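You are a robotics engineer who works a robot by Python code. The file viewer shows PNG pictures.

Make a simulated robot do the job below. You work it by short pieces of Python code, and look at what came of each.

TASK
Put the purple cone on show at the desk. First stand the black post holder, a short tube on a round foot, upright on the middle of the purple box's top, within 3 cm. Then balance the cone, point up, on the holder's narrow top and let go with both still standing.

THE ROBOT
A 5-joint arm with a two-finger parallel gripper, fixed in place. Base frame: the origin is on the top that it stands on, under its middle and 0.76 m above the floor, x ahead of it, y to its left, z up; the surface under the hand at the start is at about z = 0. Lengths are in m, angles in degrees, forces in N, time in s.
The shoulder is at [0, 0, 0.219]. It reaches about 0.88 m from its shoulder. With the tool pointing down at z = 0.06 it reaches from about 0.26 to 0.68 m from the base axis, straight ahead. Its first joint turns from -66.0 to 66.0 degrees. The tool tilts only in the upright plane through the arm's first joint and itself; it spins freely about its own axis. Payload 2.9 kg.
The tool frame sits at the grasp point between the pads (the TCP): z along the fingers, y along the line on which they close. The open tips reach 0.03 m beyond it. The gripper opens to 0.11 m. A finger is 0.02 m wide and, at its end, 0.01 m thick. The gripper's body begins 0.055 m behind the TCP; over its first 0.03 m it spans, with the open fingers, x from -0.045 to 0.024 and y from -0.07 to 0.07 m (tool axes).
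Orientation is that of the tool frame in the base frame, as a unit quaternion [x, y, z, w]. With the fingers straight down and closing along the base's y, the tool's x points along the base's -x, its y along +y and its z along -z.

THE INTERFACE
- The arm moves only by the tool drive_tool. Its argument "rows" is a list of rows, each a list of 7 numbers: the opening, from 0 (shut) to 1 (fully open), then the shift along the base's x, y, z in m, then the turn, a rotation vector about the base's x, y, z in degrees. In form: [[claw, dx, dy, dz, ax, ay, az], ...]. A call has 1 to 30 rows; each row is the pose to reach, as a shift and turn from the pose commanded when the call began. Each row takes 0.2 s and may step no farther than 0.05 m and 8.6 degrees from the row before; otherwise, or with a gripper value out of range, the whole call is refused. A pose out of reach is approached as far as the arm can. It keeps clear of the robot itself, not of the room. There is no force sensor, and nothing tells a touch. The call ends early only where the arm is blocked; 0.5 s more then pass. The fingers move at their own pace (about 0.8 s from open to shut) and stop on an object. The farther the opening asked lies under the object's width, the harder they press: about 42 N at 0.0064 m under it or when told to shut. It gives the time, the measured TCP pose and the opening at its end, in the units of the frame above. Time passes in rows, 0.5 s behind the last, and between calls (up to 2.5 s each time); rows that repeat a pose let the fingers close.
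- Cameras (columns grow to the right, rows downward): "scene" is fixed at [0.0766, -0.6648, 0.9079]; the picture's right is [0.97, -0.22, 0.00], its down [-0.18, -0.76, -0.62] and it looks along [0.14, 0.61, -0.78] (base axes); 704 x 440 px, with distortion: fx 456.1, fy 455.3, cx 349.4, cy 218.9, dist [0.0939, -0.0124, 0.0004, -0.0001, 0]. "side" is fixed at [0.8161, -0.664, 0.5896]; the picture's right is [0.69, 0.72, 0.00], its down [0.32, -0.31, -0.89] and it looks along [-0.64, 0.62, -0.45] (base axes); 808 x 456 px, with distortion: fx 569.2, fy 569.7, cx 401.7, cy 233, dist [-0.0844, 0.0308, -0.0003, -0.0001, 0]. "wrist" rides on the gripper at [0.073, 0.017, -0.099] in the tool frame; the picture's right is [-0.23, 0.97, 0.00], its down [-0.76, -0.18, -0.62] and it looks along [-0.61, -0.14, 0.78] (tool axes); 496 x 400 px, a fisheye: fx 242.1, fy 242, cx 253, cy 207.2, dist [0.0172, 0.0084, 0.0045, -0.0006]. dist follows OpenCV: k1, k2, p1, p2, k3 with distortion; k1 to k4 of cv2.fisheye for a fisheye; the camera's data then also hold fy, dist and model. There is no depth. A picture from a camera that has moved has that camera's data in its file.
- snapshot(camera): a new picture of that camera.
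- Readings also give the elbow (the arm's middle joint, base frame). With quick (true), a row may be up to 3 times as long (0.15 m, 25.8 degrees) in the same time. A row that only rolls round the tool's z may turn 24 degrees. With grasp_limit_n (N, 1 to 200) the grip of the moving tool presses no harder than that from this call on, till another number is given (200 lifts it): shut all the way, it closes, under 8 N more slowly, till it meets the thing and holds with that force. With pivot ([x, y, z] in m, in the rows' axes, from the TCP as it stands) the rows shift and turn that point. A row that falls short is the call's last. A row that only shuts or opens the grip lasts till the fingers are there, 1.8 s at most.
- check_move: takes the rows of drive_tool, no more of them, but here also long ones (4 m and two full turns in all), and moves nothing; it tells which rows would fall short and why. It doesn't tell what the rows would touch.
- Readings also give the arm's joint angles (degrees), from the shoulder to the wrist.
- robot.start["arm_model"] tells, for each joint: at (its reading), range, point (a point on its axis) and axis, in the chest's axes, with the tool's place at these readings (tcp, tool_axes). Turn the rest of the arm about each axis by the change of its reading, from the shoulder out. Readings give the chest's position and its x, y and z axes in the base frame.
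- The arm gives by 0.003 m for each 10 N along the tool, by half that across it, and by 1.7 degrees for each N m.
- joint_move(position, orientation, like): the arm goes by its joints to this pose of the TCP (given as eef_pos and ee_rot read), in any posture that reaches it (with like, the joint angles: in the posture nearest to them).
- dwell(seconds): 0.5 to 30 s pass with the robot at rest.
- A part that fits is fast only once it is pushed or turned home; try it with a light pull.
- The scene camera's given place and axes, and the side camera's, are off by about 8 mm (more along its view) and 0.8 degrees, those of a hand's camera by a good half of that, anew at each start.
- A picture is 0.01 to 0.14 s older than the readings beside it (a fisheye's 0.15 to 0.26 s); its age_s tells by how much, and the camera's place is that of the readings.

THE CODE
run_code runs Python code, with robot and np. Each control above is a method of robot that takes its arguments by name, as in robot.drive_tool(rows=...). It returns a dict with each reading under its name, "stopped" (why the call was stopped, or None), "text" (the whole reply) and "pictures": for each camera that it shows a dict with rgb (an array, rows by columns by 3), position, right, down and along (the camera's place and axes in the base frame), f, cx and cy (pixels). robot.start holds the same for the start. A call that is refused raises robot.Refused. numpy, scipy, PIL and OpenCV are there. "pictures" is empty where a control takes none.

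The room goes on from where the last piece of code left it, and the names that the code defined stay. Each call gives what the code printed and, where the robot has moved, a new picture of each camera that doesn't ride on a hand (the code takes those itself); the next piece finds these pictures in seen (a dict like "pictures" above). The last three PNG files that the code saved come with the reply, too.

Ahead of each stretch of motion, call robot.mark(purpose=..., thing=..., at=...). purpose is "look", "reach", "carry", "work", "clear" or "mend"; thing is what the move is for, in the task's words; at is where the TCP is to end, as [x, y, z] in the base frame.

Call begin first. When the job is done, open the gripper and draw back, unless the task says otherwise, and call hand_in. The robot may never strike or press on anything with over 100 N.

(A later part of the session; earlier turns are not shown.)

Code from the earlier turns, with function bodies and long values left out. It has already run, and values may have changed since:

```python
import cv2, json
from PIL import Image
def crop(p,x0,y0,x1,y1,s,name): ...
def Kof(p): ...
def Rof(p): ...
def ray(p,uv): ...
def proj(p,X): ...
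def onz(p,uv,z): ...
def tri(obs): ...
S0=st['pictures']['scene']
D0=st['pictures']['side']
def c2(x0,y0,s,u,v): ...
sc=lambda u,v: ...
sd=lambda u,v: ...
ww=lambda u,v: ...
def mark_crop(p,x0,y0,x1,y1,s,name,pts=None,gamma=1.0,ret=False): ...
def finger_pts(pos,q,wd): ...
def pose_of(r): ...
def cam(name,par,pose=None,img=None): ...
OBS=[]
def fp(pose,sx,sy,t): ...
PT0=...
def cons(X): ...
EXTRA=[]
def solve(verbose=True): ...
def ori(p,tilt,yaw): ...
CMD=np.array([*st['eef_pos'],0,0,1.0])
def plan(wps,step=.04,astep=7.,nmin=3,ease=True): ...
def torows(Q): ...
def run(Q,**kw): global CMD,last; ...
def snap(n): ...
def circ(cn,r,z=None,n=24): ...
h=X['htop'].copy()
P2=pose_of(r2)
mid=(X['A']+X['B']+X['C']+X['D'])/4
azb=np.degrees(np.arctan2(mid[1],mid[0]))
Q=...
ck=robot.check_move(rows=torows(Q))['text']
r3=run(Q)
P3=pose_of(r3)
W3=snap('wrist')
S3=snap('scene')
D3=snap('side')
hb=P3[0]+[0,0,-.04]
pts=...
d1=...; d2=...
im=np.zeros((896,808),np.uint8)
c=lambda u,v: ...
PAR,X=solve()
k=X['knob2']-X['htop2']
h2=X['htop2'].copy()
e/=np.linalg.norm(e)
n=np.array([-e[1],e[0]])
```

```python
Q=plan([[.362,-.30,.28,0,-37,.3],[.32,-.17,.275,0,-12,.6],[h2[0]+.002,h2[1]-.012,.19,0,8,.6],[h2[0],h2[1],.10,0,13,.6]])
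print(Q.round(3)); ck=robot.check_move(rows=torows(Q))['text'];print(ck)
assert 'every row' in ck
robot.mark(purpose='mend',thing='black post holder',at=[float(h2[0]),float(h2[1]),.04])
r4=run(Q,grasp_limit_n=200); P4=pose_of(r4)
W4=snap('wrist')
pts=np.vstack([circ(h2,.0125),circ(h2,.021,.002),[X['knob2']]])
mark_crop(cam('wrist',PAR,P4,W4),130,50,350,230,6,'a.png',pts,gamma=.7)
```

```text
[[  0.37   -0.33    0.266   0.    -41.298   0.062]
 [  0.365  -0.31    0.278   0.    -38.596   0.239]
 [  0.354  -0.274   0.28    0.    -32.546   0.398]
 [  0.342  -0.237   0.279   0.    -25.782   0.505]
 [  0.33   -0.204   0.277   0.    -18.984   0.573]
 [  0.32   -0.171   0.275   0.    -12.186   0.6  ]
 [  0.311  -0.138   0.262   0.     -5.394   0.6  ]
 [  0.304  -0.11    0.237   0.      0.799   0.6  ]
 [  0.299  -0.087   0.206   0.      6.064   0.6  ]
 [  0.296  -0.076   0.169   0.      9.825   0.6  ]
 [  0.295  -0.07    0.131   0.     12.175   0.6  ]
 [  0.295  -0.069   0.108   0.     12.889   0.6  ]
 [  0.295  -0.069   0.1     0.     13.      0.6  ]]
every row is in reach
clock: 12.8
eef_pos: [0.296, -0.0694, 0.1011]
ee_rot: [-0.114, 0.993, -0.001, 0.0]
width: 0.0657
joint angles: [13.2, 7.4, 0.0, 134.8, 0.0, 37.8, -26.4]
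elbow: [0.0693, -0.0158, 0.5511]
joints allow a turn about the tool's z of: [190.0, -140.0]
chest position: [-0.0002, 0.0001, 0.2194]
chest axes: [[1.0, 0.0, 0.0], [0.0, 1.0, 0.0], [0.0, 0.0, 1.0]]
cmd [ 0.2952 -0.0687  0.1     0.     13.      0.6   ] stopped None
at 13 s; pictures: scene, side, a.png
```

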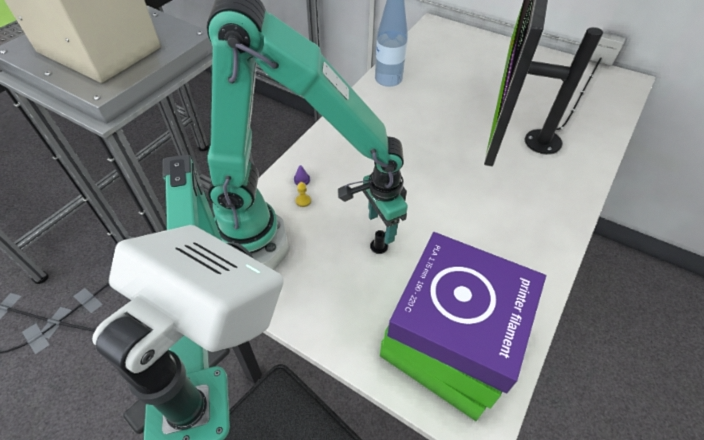

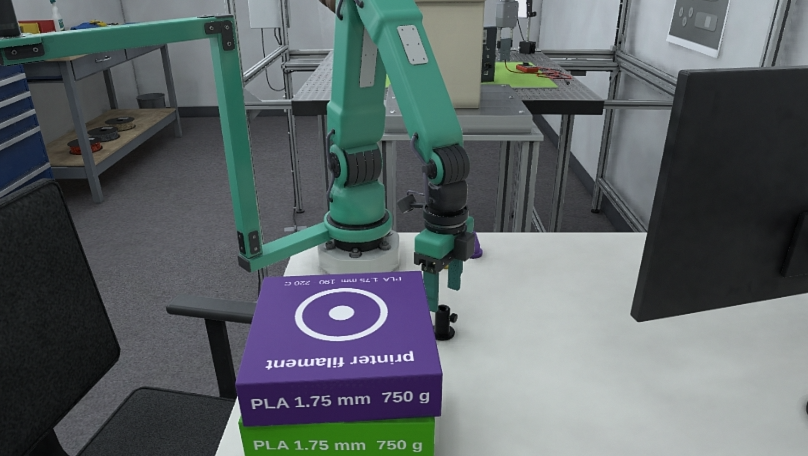

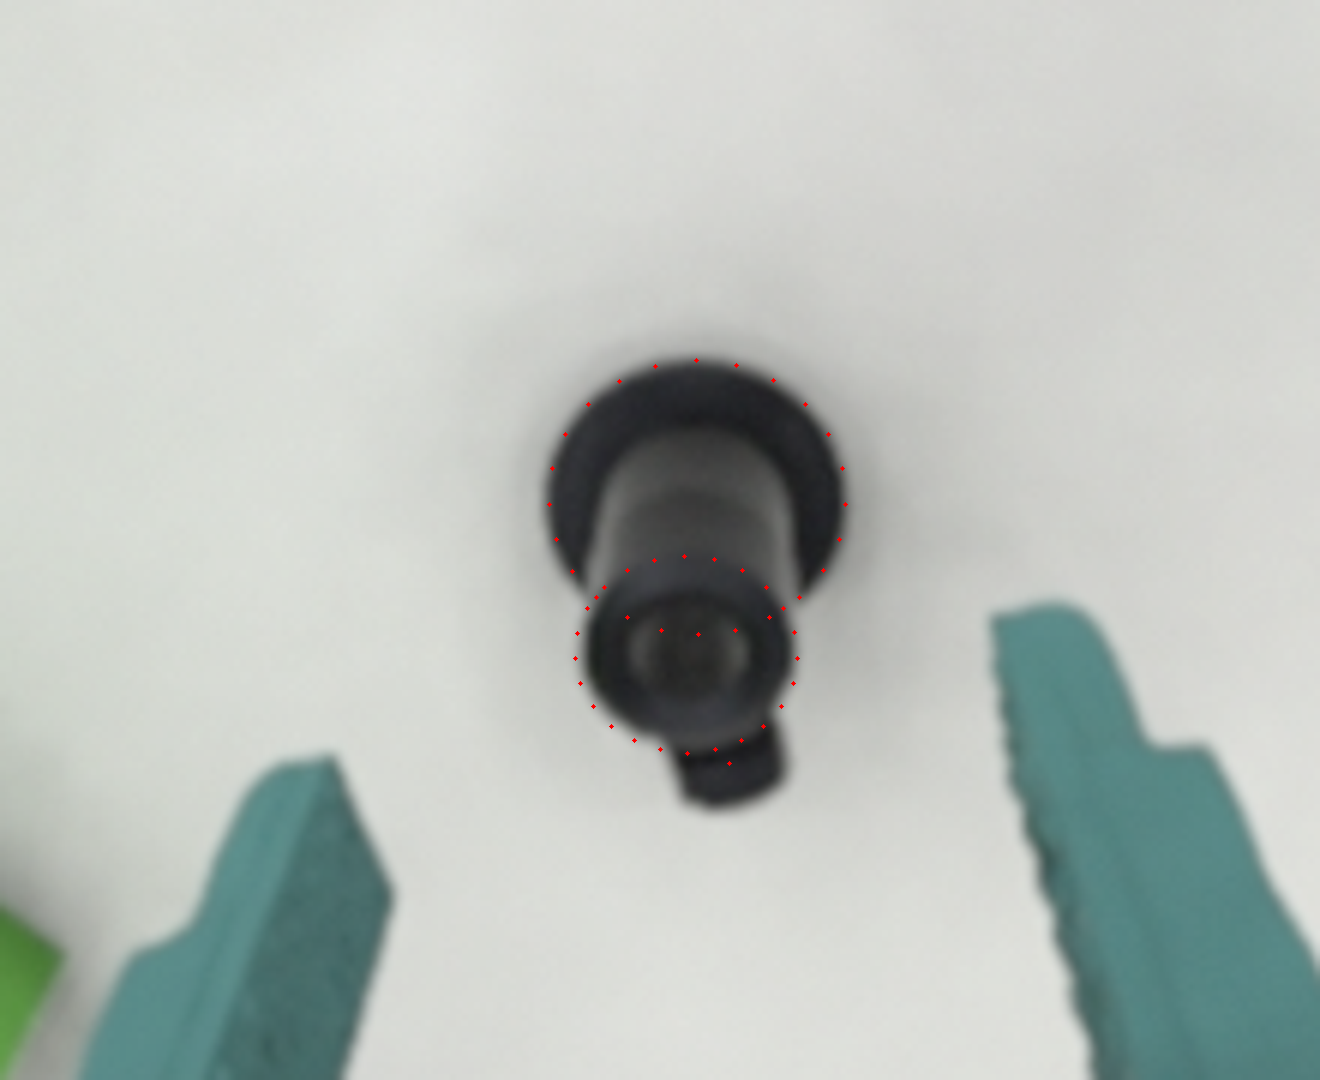

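```python
robot.mark(purpose='mend',thing='black post holder',at=[float(h2[0]),float(h2[1]),.039])
Q=plan([[h2[0]-.0003,h2[1]+.0003,.039,0,13,.45]],step=.03)
Q=np.vstack([Q,[*Q[-1,:5],0]])
r5=run(Q); P5=pose_of(r5)
W5=snap('wrist');D5=snap('side')
mark_crop(cam('wrist',PAR,P5,W5),130,80,380,300,5,'a.png',pts,gamma=.7)
mark_crop(cam('side',PAR,None,D5),400,220,500,350,8,'b.png',pts,gamma=.7)
```

```text
clock: 14.9
eef_pos: [0.2951, -0.0703, 0.0393]
ee_rot: [-0.114, 0.993, -0.001, 0.0]
width: 0.0248
joint angles: [13.5, 17.6, 0.0, 137.0, 0.0, 25.4, -26.7]
elbow: [0.1252, -0.0295, 0.536]
joints allow a turn about the tool's z of: [190.0, -140.0]
chest position: [-0.0002, 0.0001, 0.2194]
chest axes: [[1.0, 0.0, 0.0], [0.0, 1.0, 0.0], [0.0, 0.0, 1.0]]
cmd [ 0.2949 -0.0684  0.039   0.     13.      0.    ] stopped None
at 15 s; pictures: scene, side, a.png, b.png
```

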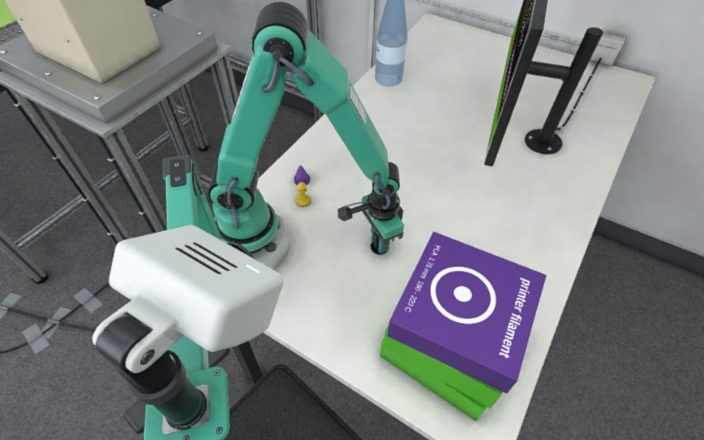

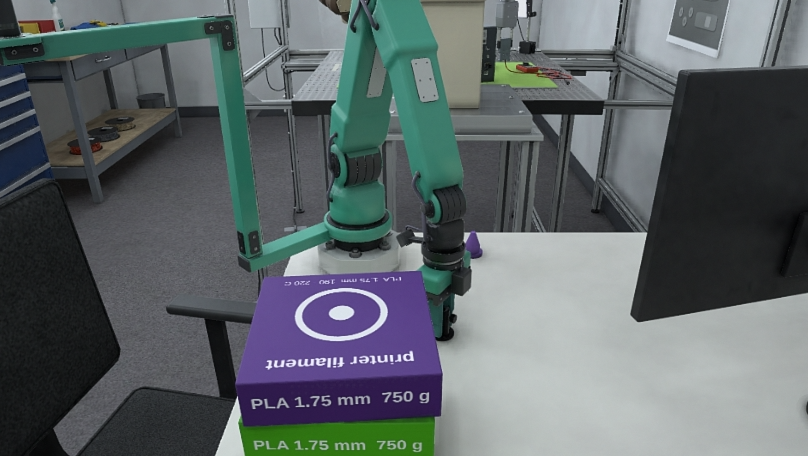

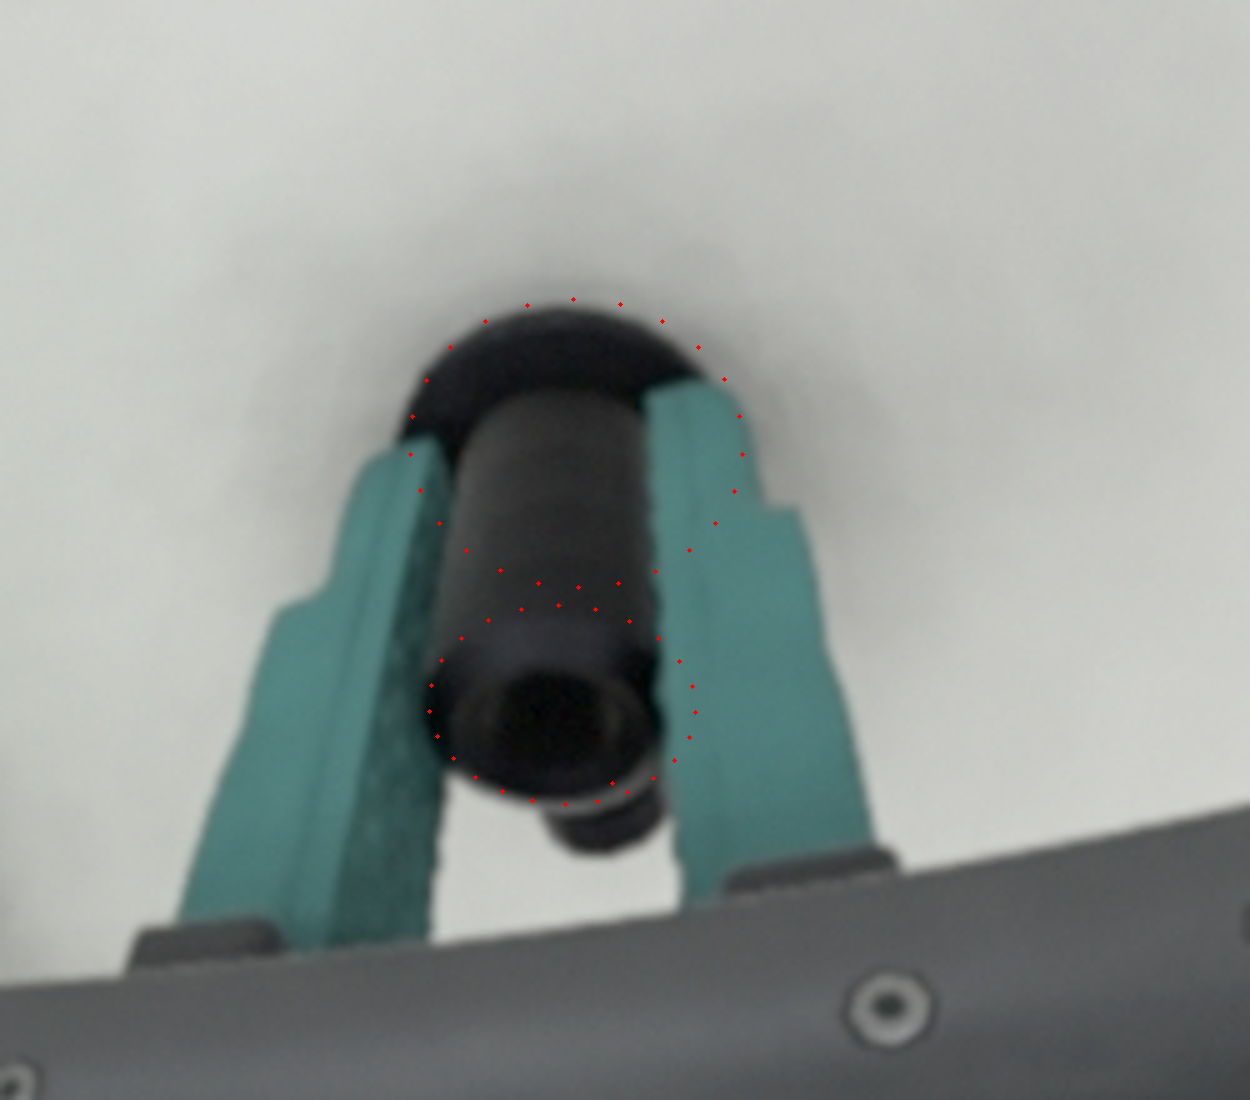

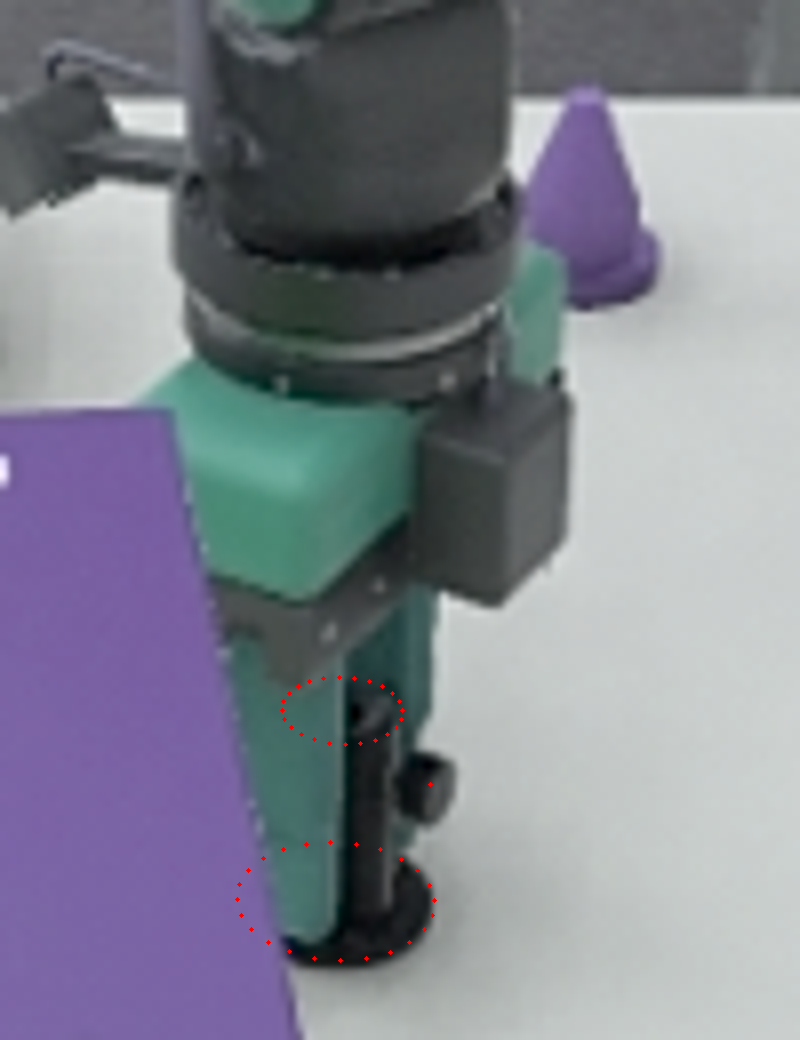

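```python
mid=(X['A']+X['B']+X['C']+X['D'])/4
robot.mark(purpose='carry',thing='black post holder',at=[float(mid[0]),float(mid[1]),float(mid[2]+.039)])
r6=run(plan([[.296,-.070,.11,0,10,0]],step=.03)); W6=snap('wrist')
def darkmask(W): 
    g=W['rgb'][130:255,200:285].astype(int); return (g.max(2)<75)
a,b=darkmask(W5),darkmask(W6); iou=(a&b).sum()/(a|b).sum(); print('iou',iou)
mark_crop(W6,130,80,380,300,4,'a.png',gamma=.7)
if iou>.9 and r6['width']>.022:
    Q=plan([[.308,-.095,.24,0,-3,0],[.338,-.20,.29,0,-24,0],[mid[0]-.003,mid[1]+.015,.28,0,azb+2,0],[mid[0],mid[1],.255,0,azb,0]],step=.033,astep=6)
    print(Q.round(3)); assert 'every row' in robot.check_move(rows=torows(Q))['text']
    r7=run(Q);P7=pose_of(r7);W7=snap('wrist');D7=snap('side');S7=snap('scene')
    b=darkmask(W7);print('iou',(a&b).sum()/(a|b).sum())
    pts=np.vstack([circ(P7[0]+[0,0,-.0393],.021),circ(P7[0]+[0,0,.0111],.0125),[X[k] for k in ['A','B','C','D','dot']]])
    mark_crop(cam('wrist',PAR,P7,W7),130,80,380,300,4,'b.png',pts,gamma=.7)
    mark_crop(cam('side',PAR,None,D7),280,220,410,350,8,'c.png',pts,gamma=.7)
```

```text
clock: 16.5
eef_pos: [0.2969, -0.0718, 0.1099]
ee_rot: [-0.088, 0.996, 0.0, 0.001]
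width: 0.0248
joint angles: [13.6, 6.0, 0.0, 134.4, 0.0, 39.5, -23.7]
elbow: [0.0645, -0.0173, 0.5549]
joints allow a turn about the tool's z of: [190.0, -140.0]
chest position: [-0.0002, 0.0001, 0.2194]
chest axes: [[1.0, 0.0, 0.0], [0.0, 1.0, 0.0], [0.0, 0.0, 1.0]]
cmd [ 0.296 -0.07   0.11   0.    10.     0.   ] stopped None
iou 0.9703419399860432
[[  0.296  -0.07    0.116   0.      9.715   0.   ]
 [  0.296  -0.071   0.134   0.      8.731   0.   ]
 [  0.298  -0.074   0.165   0.      6.621   0.   ]
 [  0.301  -0.079   0.194   0.      3.819   0.   ]
 [  0.305  -0.088   0.223   0.      0.057   0.   ]
 [  0.31   -0.102   0.249   0.     -5.143   0.   ]
 [  0.318  -0.125   0.267   0.    -10.542   0.   ]
 [  0.325  -0.152   0.279   0.    -15.686   0.   ]
 [  0.333  -0.18    0.288   0.    -20.678   0.   ]
 [  0.341  -0.209   0.29    0.    -25.45    0.   ]
 [  0.348  -0.239   0.289   0.    -29.628   0.   ]
 [  0.356  -0.268   0.288   0.    -33.447   0.   ]
 [  0.364  -0.297   0.285   0.    -37.11    0.   ]
 [  0.37   -0.325   0.277   0.    -40.707   0.   ]
 [  0.372  -0.334   0.261   0.    -41.814   0.   ]
 [  0.372  -0.336   0.255   0.    -42.124   0.   ]]
clock: 20.3
eef_pos: [0.372, -0.3374, 0.255]
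ee_rot: [0.359, 0.933, -0.001, 0.001]
width: 0.0248
joint angles: [42.3, 24.2, 0.0, 80.9, 0.0, 74.8, -0.2]
elbow: [0.1216, -0.1124, 0.5165]
joints allow a turn about the tool's z of: [170.0, -170.0]
chest position: [-0.0002, 0.0001, 0.2194]
chest axes: [[1.0, 0.0, 0.0], [0.0, 1.0, 0.0], [0.0, 0.0, 1.0]]
cmd [  0.3721  -0.3361   0.255    0.     -42.1244   0.    ] stopped None
iou 0.9118024374599102
at 20 s; pictures: scene, side, a.png, b.png, c.png
```

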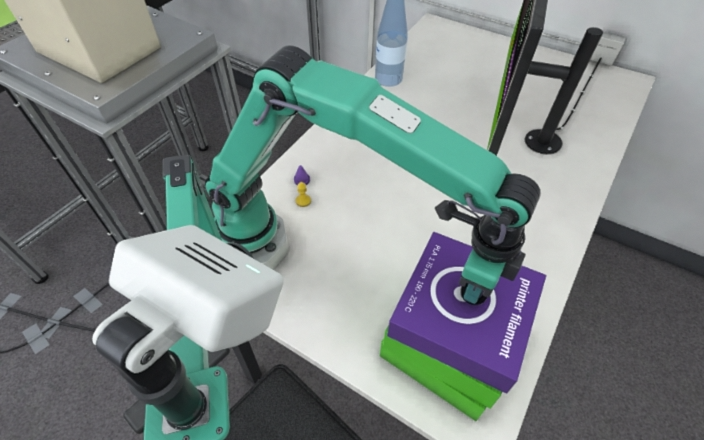

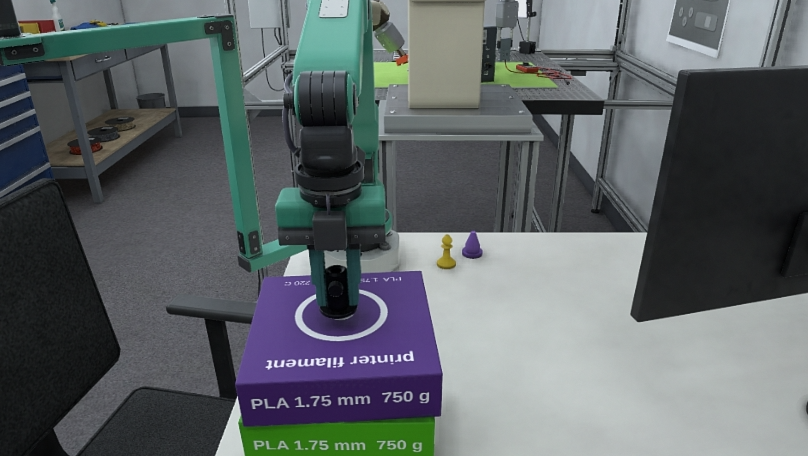

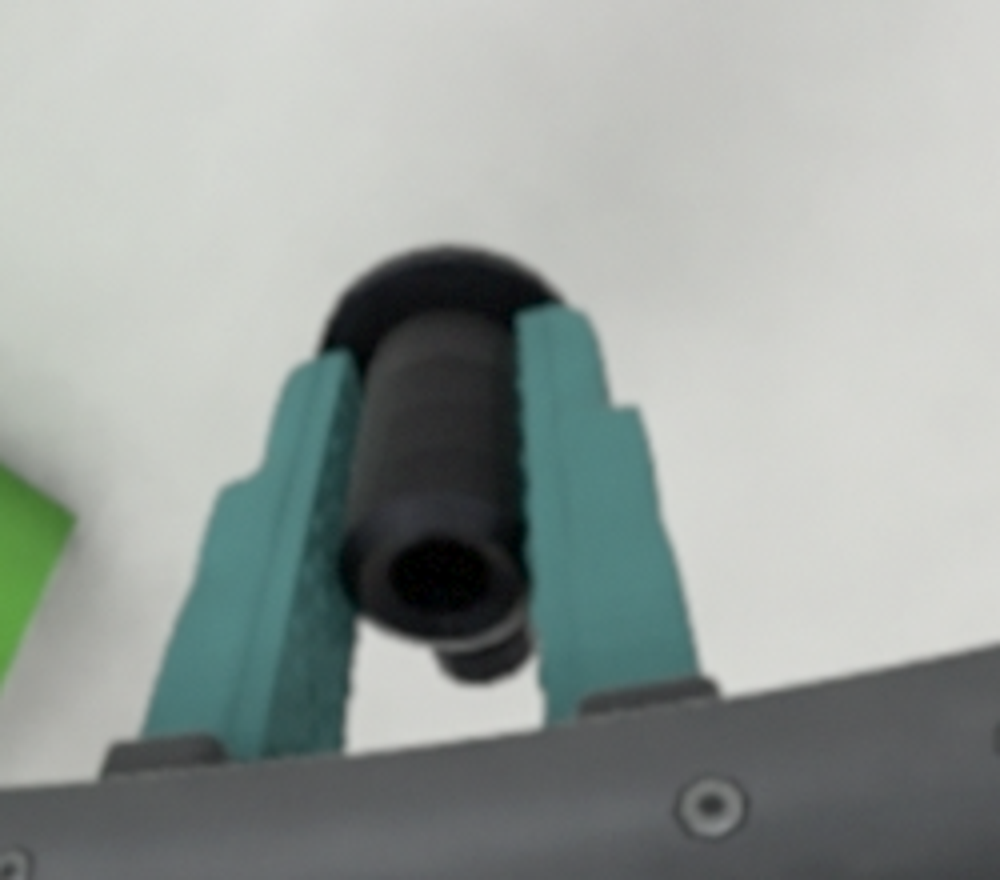

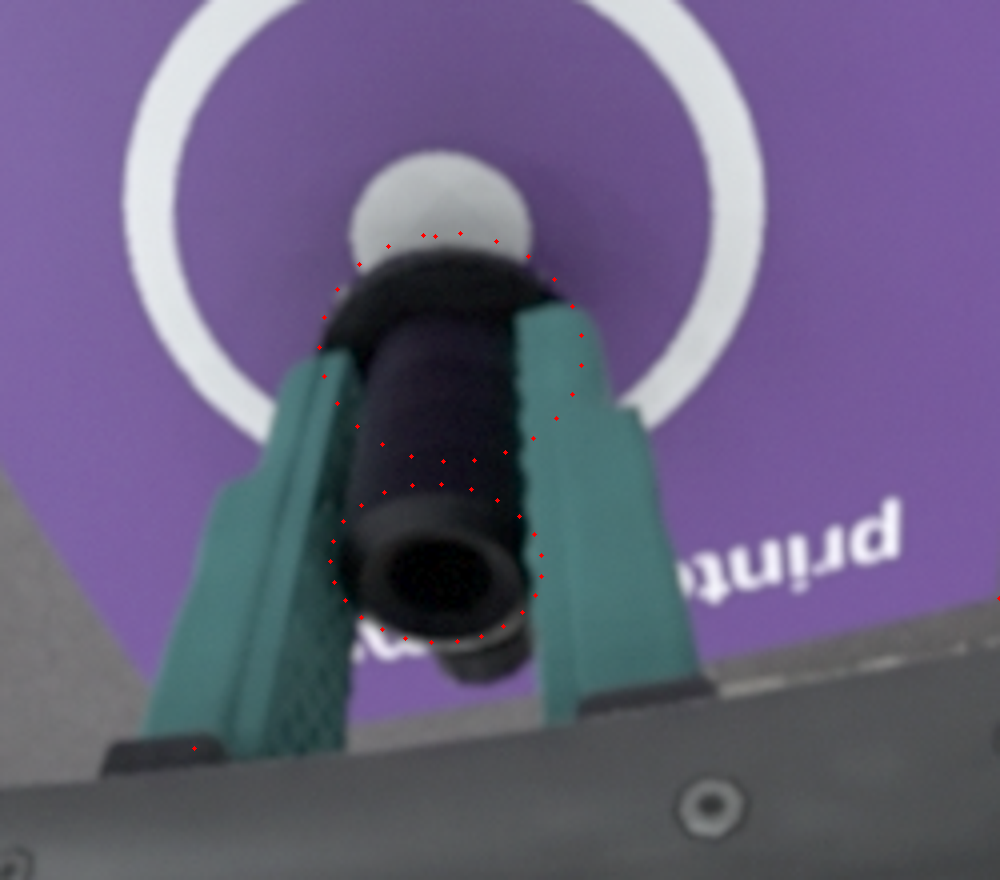

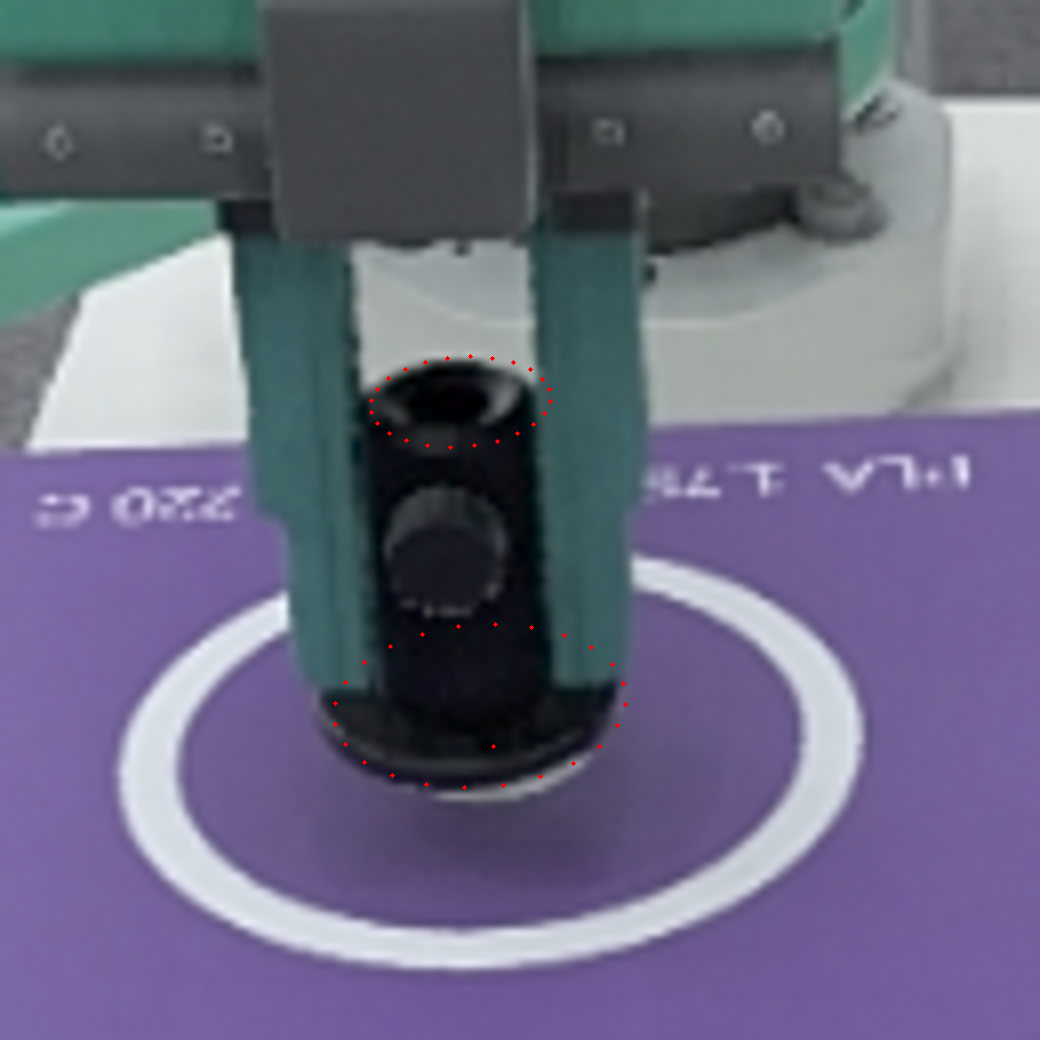

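```python
robot.mark(purpose='carry',thing='black post holder',at=[float(mid[0]),float(mid[1]),.2372])
r8=run(plan([[mid[0],mid[1],.2372,0,azb,0]],step=.008)); P8=pose_of(r8); W8=snap('wrist');D8=snap('side')
mark_crop(cam('side',PAR,None,D8),280,220,410,350,8,'a.png',None,gamma=.7)
if not r8['stopped']:
    robot.mark(purpose='clear',thing='black post holder',at=[float(mid[0]),float(mid[1]),.2372])
    r9=run(np.array([[*CMD[:5],.6]])); P9=pose_of(r9); W9=snap('wrist');D9=snap('side');S9=snap('scene')
    pts=np.vstack([circ(P9[0],.021,.2),circ(P9[0],.012,.249)])
    mark_crop(cam('wrist',PAR,P9,W9),130,80,380,300,4,'b.png',pts,gamma=.7)
    mark_crop(cam('side',PAR,None,D9),280,220,410,350,8,'c.png',pts,gamma=.7)
```

```text
clock: 21.6
eef_pos: [0.3724, -0.3377, 0.2379]
ee_rot: [0.358, 0.934, 0.0, 0.001]
width: 0.0248
joint angles: [42.2, 24.9, 0.0, 82.8, 0.0, 72.2, -0.2]
elbow: [0.1268, -0.112, 0.5161]
joints allow a turn about the tool's z of: [170.0, -170.0]
chest position: [-0.0002, 0.0001, 0.2194]
chest axes: [[1.0, 0.0, 0.0], [0.0, 1.0, 0.0], [0.0, 0.0, 1.0]]
cmd [  0.3721  -0.3361   0.2372   0.     -42.1244   0.    ] stopped None
clock: 22.6
eef_pos: [0.3717, -0.338, 0.2364]
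ee_rot: [0.358, 0.934, 0.0, 0.0]
width: 0.0661
joint angles: [42.2, 25.0, 0.0, 82.9, 0.0, 72.0, -0.2]
elbow: [0.1268, -0.112, 0.5161]
joints allow a turn about the tool's z of: [170.0, -170.0]
chest position: [-0.0002, 0.0001, 0.2194]
chest axes: [[1.0, 0.0, 0.0], [0.0, 1.0, 0.0], [0.0, 0.0, 1.0]]
cmd [  0.3721  -0.3361   0.2372   0.     -42.1244   0.6   ] stopped None
at 23 s; pictures: scene, side, a.png, b.png, c.png
```

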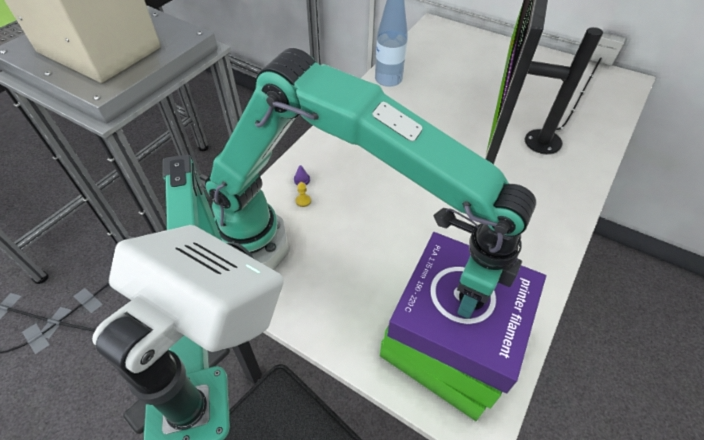

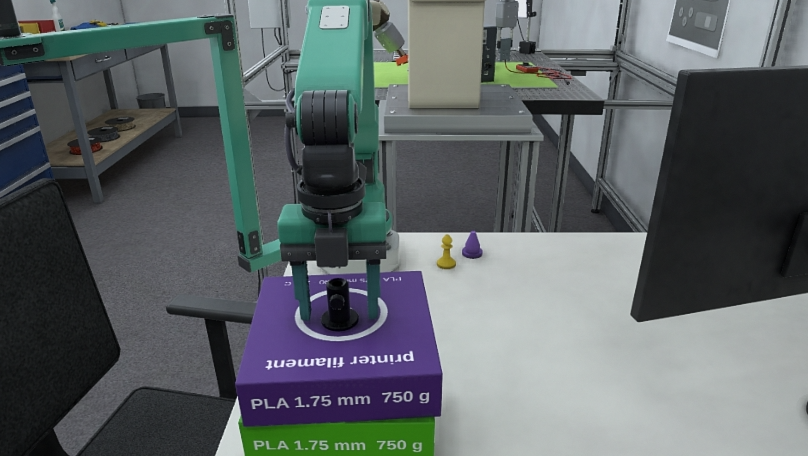

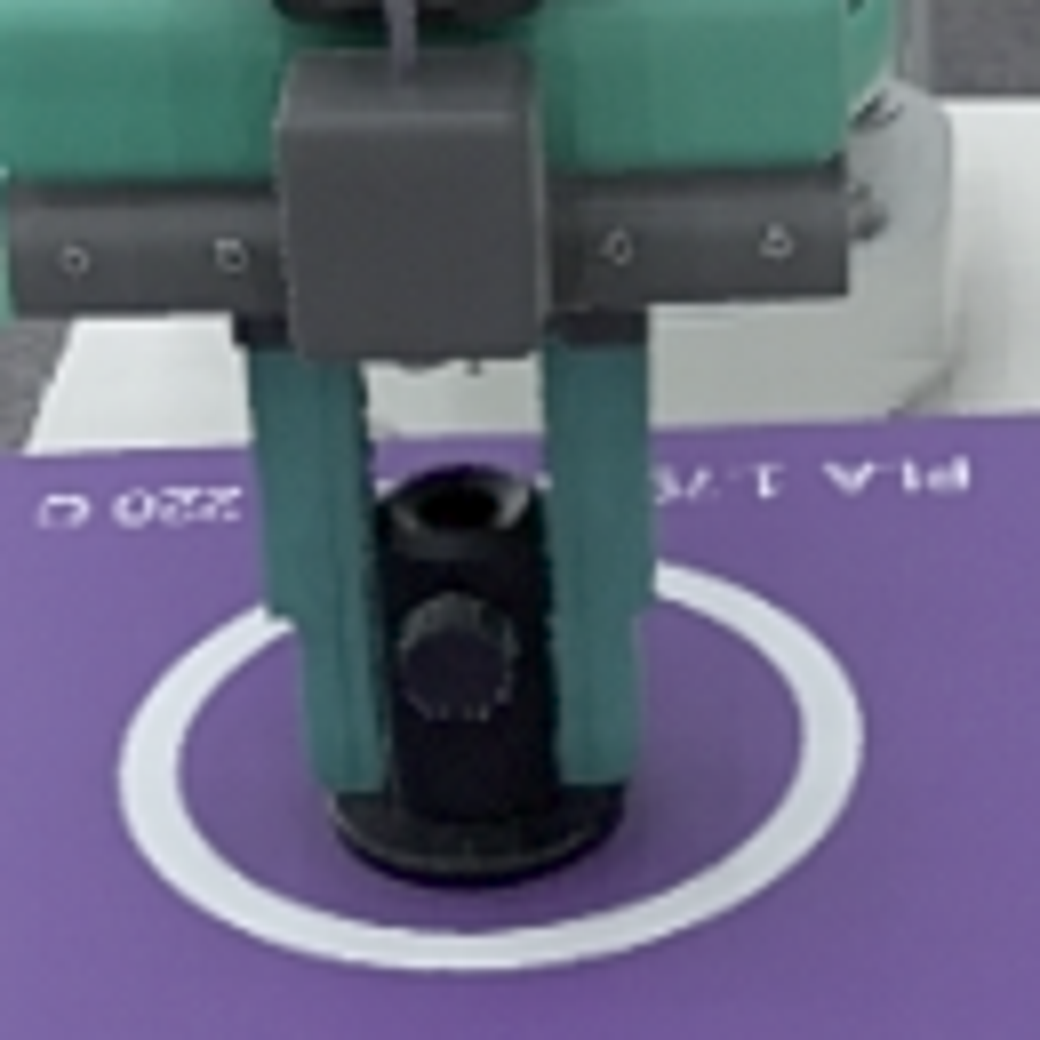

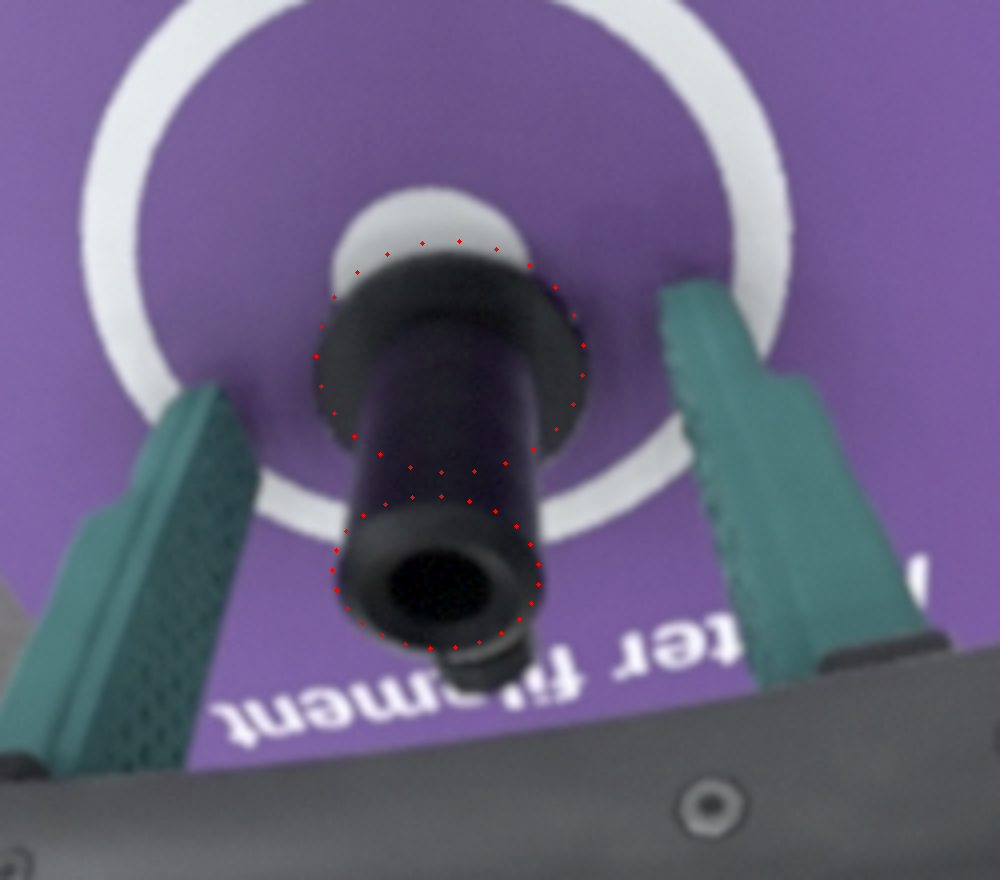

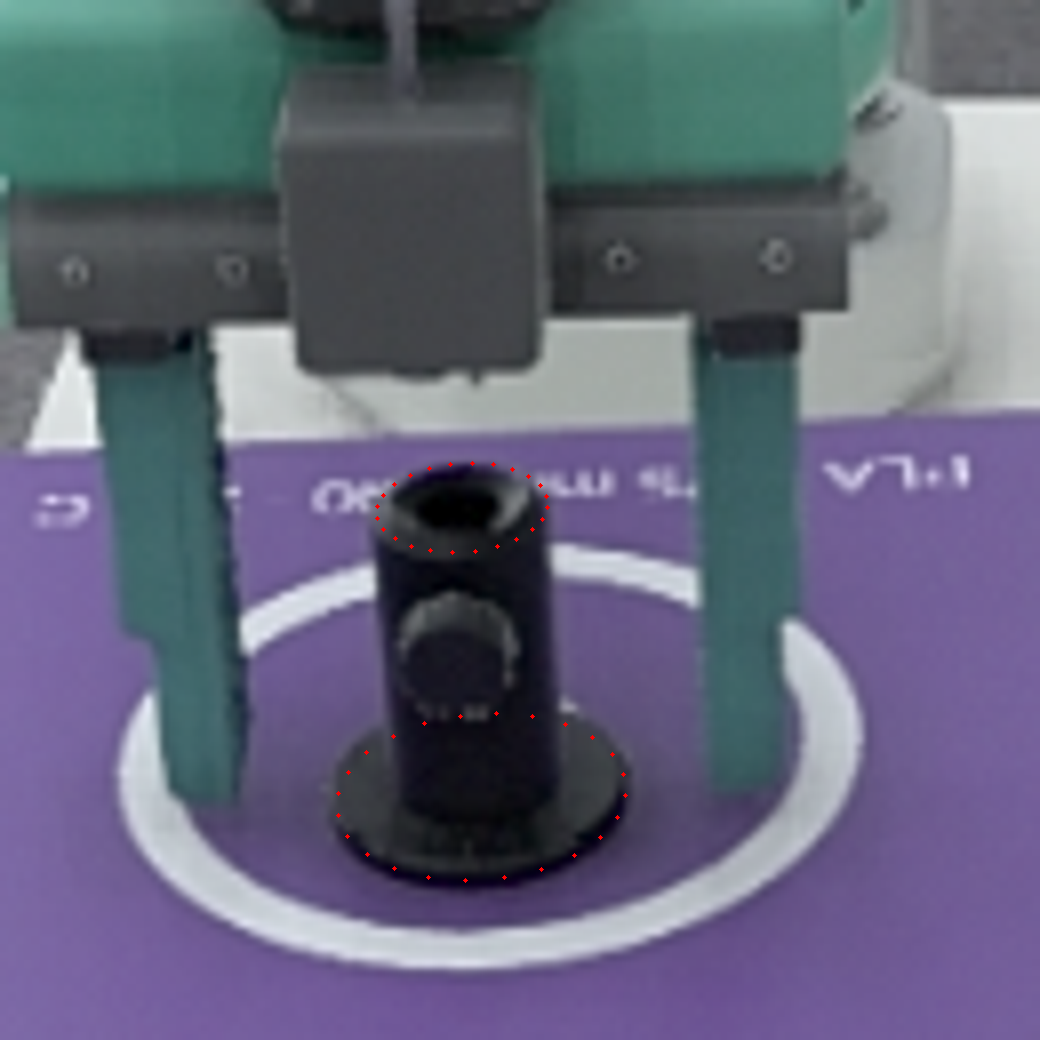

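```python
cS=cam('scene',PAR);cD=cam('side',PAR)
print('monitor corner',tri([(cS,(490,165)),(cD,(635,320))]))
cn=X['cbase'].copy(); azc=np.degrees(np.arctan2(cn[1],cn[0])); print(cn,azc,np.hypot(*cn[:2]))
for tl in (3,4,5,6,7):
    print(tl,robot.check_move(rows=torows(np.array([[.33,0,.3,0,0,.7],[cn[0],cn[1],.1,tl,azc,.7],[cn[0]*.985,cn[1]*.985,.03,tl,azc,.7]])))['text'])
TL=6
Q1=plan([[mid[0],mid[1],.30,0,azb,.6]],step=.03,ease=True)
def pol(r,a,z,t,cl): return [r*np.cos(np.radians(a)),r*np.sin(np.radians(a)),z,t,a,cl]
rb=np.hypot(*mid[:2]);rc=np.hypot(*cn[:2])
Q=plan([pol(rb,azb,.285,0,.6),pol(.465,-36,.315,0,.62),pol(.36,-10,.295,1.5,.66),pol(.285,25,.215,4,.7),pol(rc+.006,azc-3,.14,TL,.7),pol(rc,azc,.10,TL,.7)],step=.042,astep=7.5)
print(Q.round(3)); print(robot.check_move(rows=torows(Q))['text'])
```

```text
monitor corner (array([0.5811, 0.012 , 0.129 ]), [0.0011, 0.0011])
[0.15083589 0.18805521 0.00397312] 51.267492973561694 0.2410730730312069
3 would fall short: row 3 (row 3: joint 3 at its end (1 is at the shoulder); short by 0.012 m and 0.0 degrees; no clear posture reaches the last pose from here; it does with the tool turned by [-12.0, 9.0, 0.0] degrees about the base axes)
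4 every row is in reach
5 every row is in reach
6 every row is in reach
7 every row is in reach
[[  0.372  -0.336   0.245   0.    -42.124   0.6  ]
 [  0.372  -0.336   0.269   0.    -42.124   0.6  ]
 [  0.373  -0.321   0.302   0.    -40.646   0.605]
 [  0.376  -0.283   0.314   0.    -36.995   0.617]
 [  0.376  -0.243   0.314   0.054 -32.754   0.627]
 [  0.373  -0.203   0.312   0.252 -28.309   0.635]
 [  0.369  -0.164   0.309   0.545 -23.649   0.642]
 [  0.364  -0.125   0.304   0.896 -18.714   0.649]
 [  0.359  -0.086   0.299   1.275 -13.403   0.656]
 [  0.351  -0.047   0.292   1.653  -7.603   0.663]
 [  0.339  -0.01    0.282   2.045  -1.684   0.672]
 [  0.324   0.024   0.269   2.456   4.269   0.682]
 [  0.306   0.056   0.254   2.891  10.333   0.69 ]
 [  0.286   0.087   0.238   3.357  16.625   0.696]
 [  0.264   0.114   0.22    3.869  23.327   0.7  ]
 [  0.239   0.138   0.201   4.484  30.412   0.7  ]
 [  0.211   0.159   0.183   5.184  37.49    0.7  ]
 [  0.182   0.176   0.162   5.795  44.224   0.7  ]
 [  0.16    0.186   0.13    6.     49.295   0.7  ]
 [  0.153   0.188   0.108   6.     50.884   0.7  ]
 [  0.151   0.188   0.1     6.     51.267   0.7  ]]
every row is in reach
at 23 s; pictures: scene, side
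```

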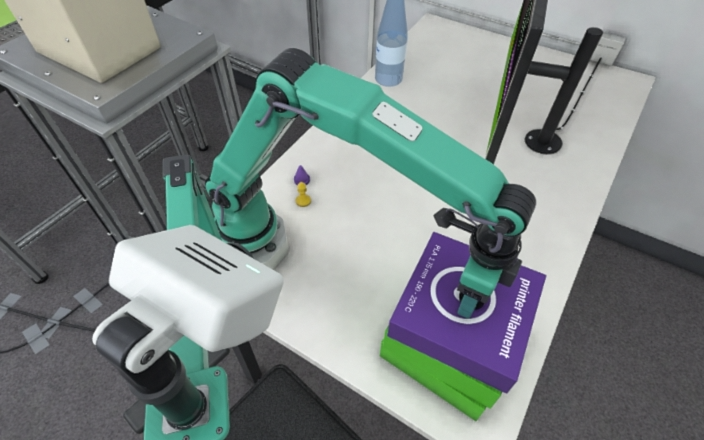

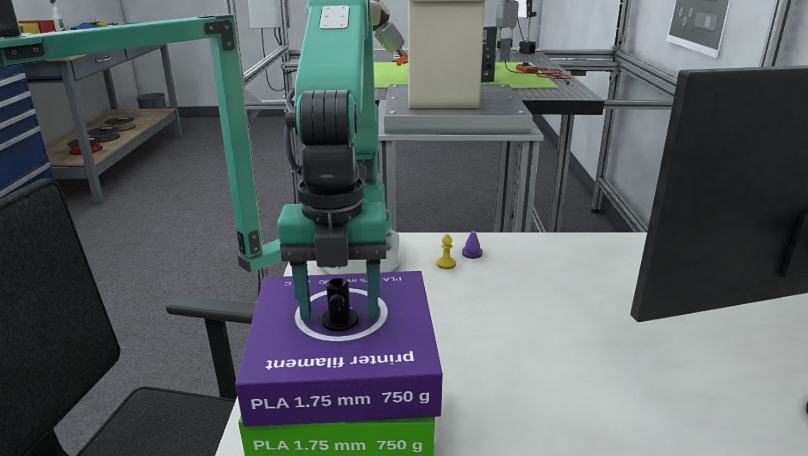

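```python
TL=5
Q=plan([pol(rb,azb,.298,0,.6),pol(.465,-36,.325,0,.62),pol(.36,-10,.295,1.5,.66),pol(.285,25,.215,3.5,.7),pol(rc+.008,azc-3,.14,TL,.7),pol(rc+.003,azc,.10,TL,.7)],step=.042,astep=7.5)
print(Q[:5].round(3)); assert 'every row' in robot.check_move(rows=torows(Q))['text']
robot.mark(purpose='reach',thing='purple cone',at=[float(cn[0]),float(cn[1]),.032])
r10=run(Q);P10=pose_of(r10);W10=snap('wrist');D10=snap('side');S10=snap('scene')
pts=np.vstack([circ(cn,.0225,.007),[X['ctip']],circ(X['pbase'],.02),[X['ptip']]])
mark_crop(cam('wrist',PAR,P10,W10),110,0,350,220,5,'a.png',pts,gamma=.8)
mark_crop(cam('side',PAR,None,D10),425,185,515,275,11,'b.png',np.vstack([pts,finger_pts(r10['eef_pos'],r10['ee_rot'],r10['width'])]),gamma=.8)
mark_crop(cam('side',PAR,None,D10),300,260,380,340,10,'c.png',None,gamma=.7)
```

```text
[[  0.372  -0.336   0.245   0.    -42.124   0.6  ]
 [  0.372  -0.336   0.27    0.    -42.124   0.6  ]
 [  0.373  -0.33    0.308   0.    -41.504   0.602]
 [  0.376  -0.292   0.323   0.    -37.937   0.615]
 [  0.376  -0.252   0.325   0.029 -33.727   0.625]]
clock: 27.4
eef_pos: [0.1517, 0.1897, 0.1007]
ee_rot: [-0.432, 0.901, -0.019, -0.04]
width: 0.0762
joint angles: [-51.3, 1.2, 0.0, 142.8, 0.0, 41.1, 0.1]
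elbow: [0.0243, 0.0254, 0.5599]
joints allow a turn about the tool's z of: [170.0, -170.0]
chest position: [-0.0002, 0.0001, 0.2194]
chest axes: [[1.0, 0.0, 0.0], [0.0, 1.0, 0.0], [0.0, 0.0, 1.0]]
cmd [ 0.1527  0.1904  0.1     5.     51.2675  0.7   ] stopped None
at 27 s; pictures: scene, side, a.png, b.png, c.png
```

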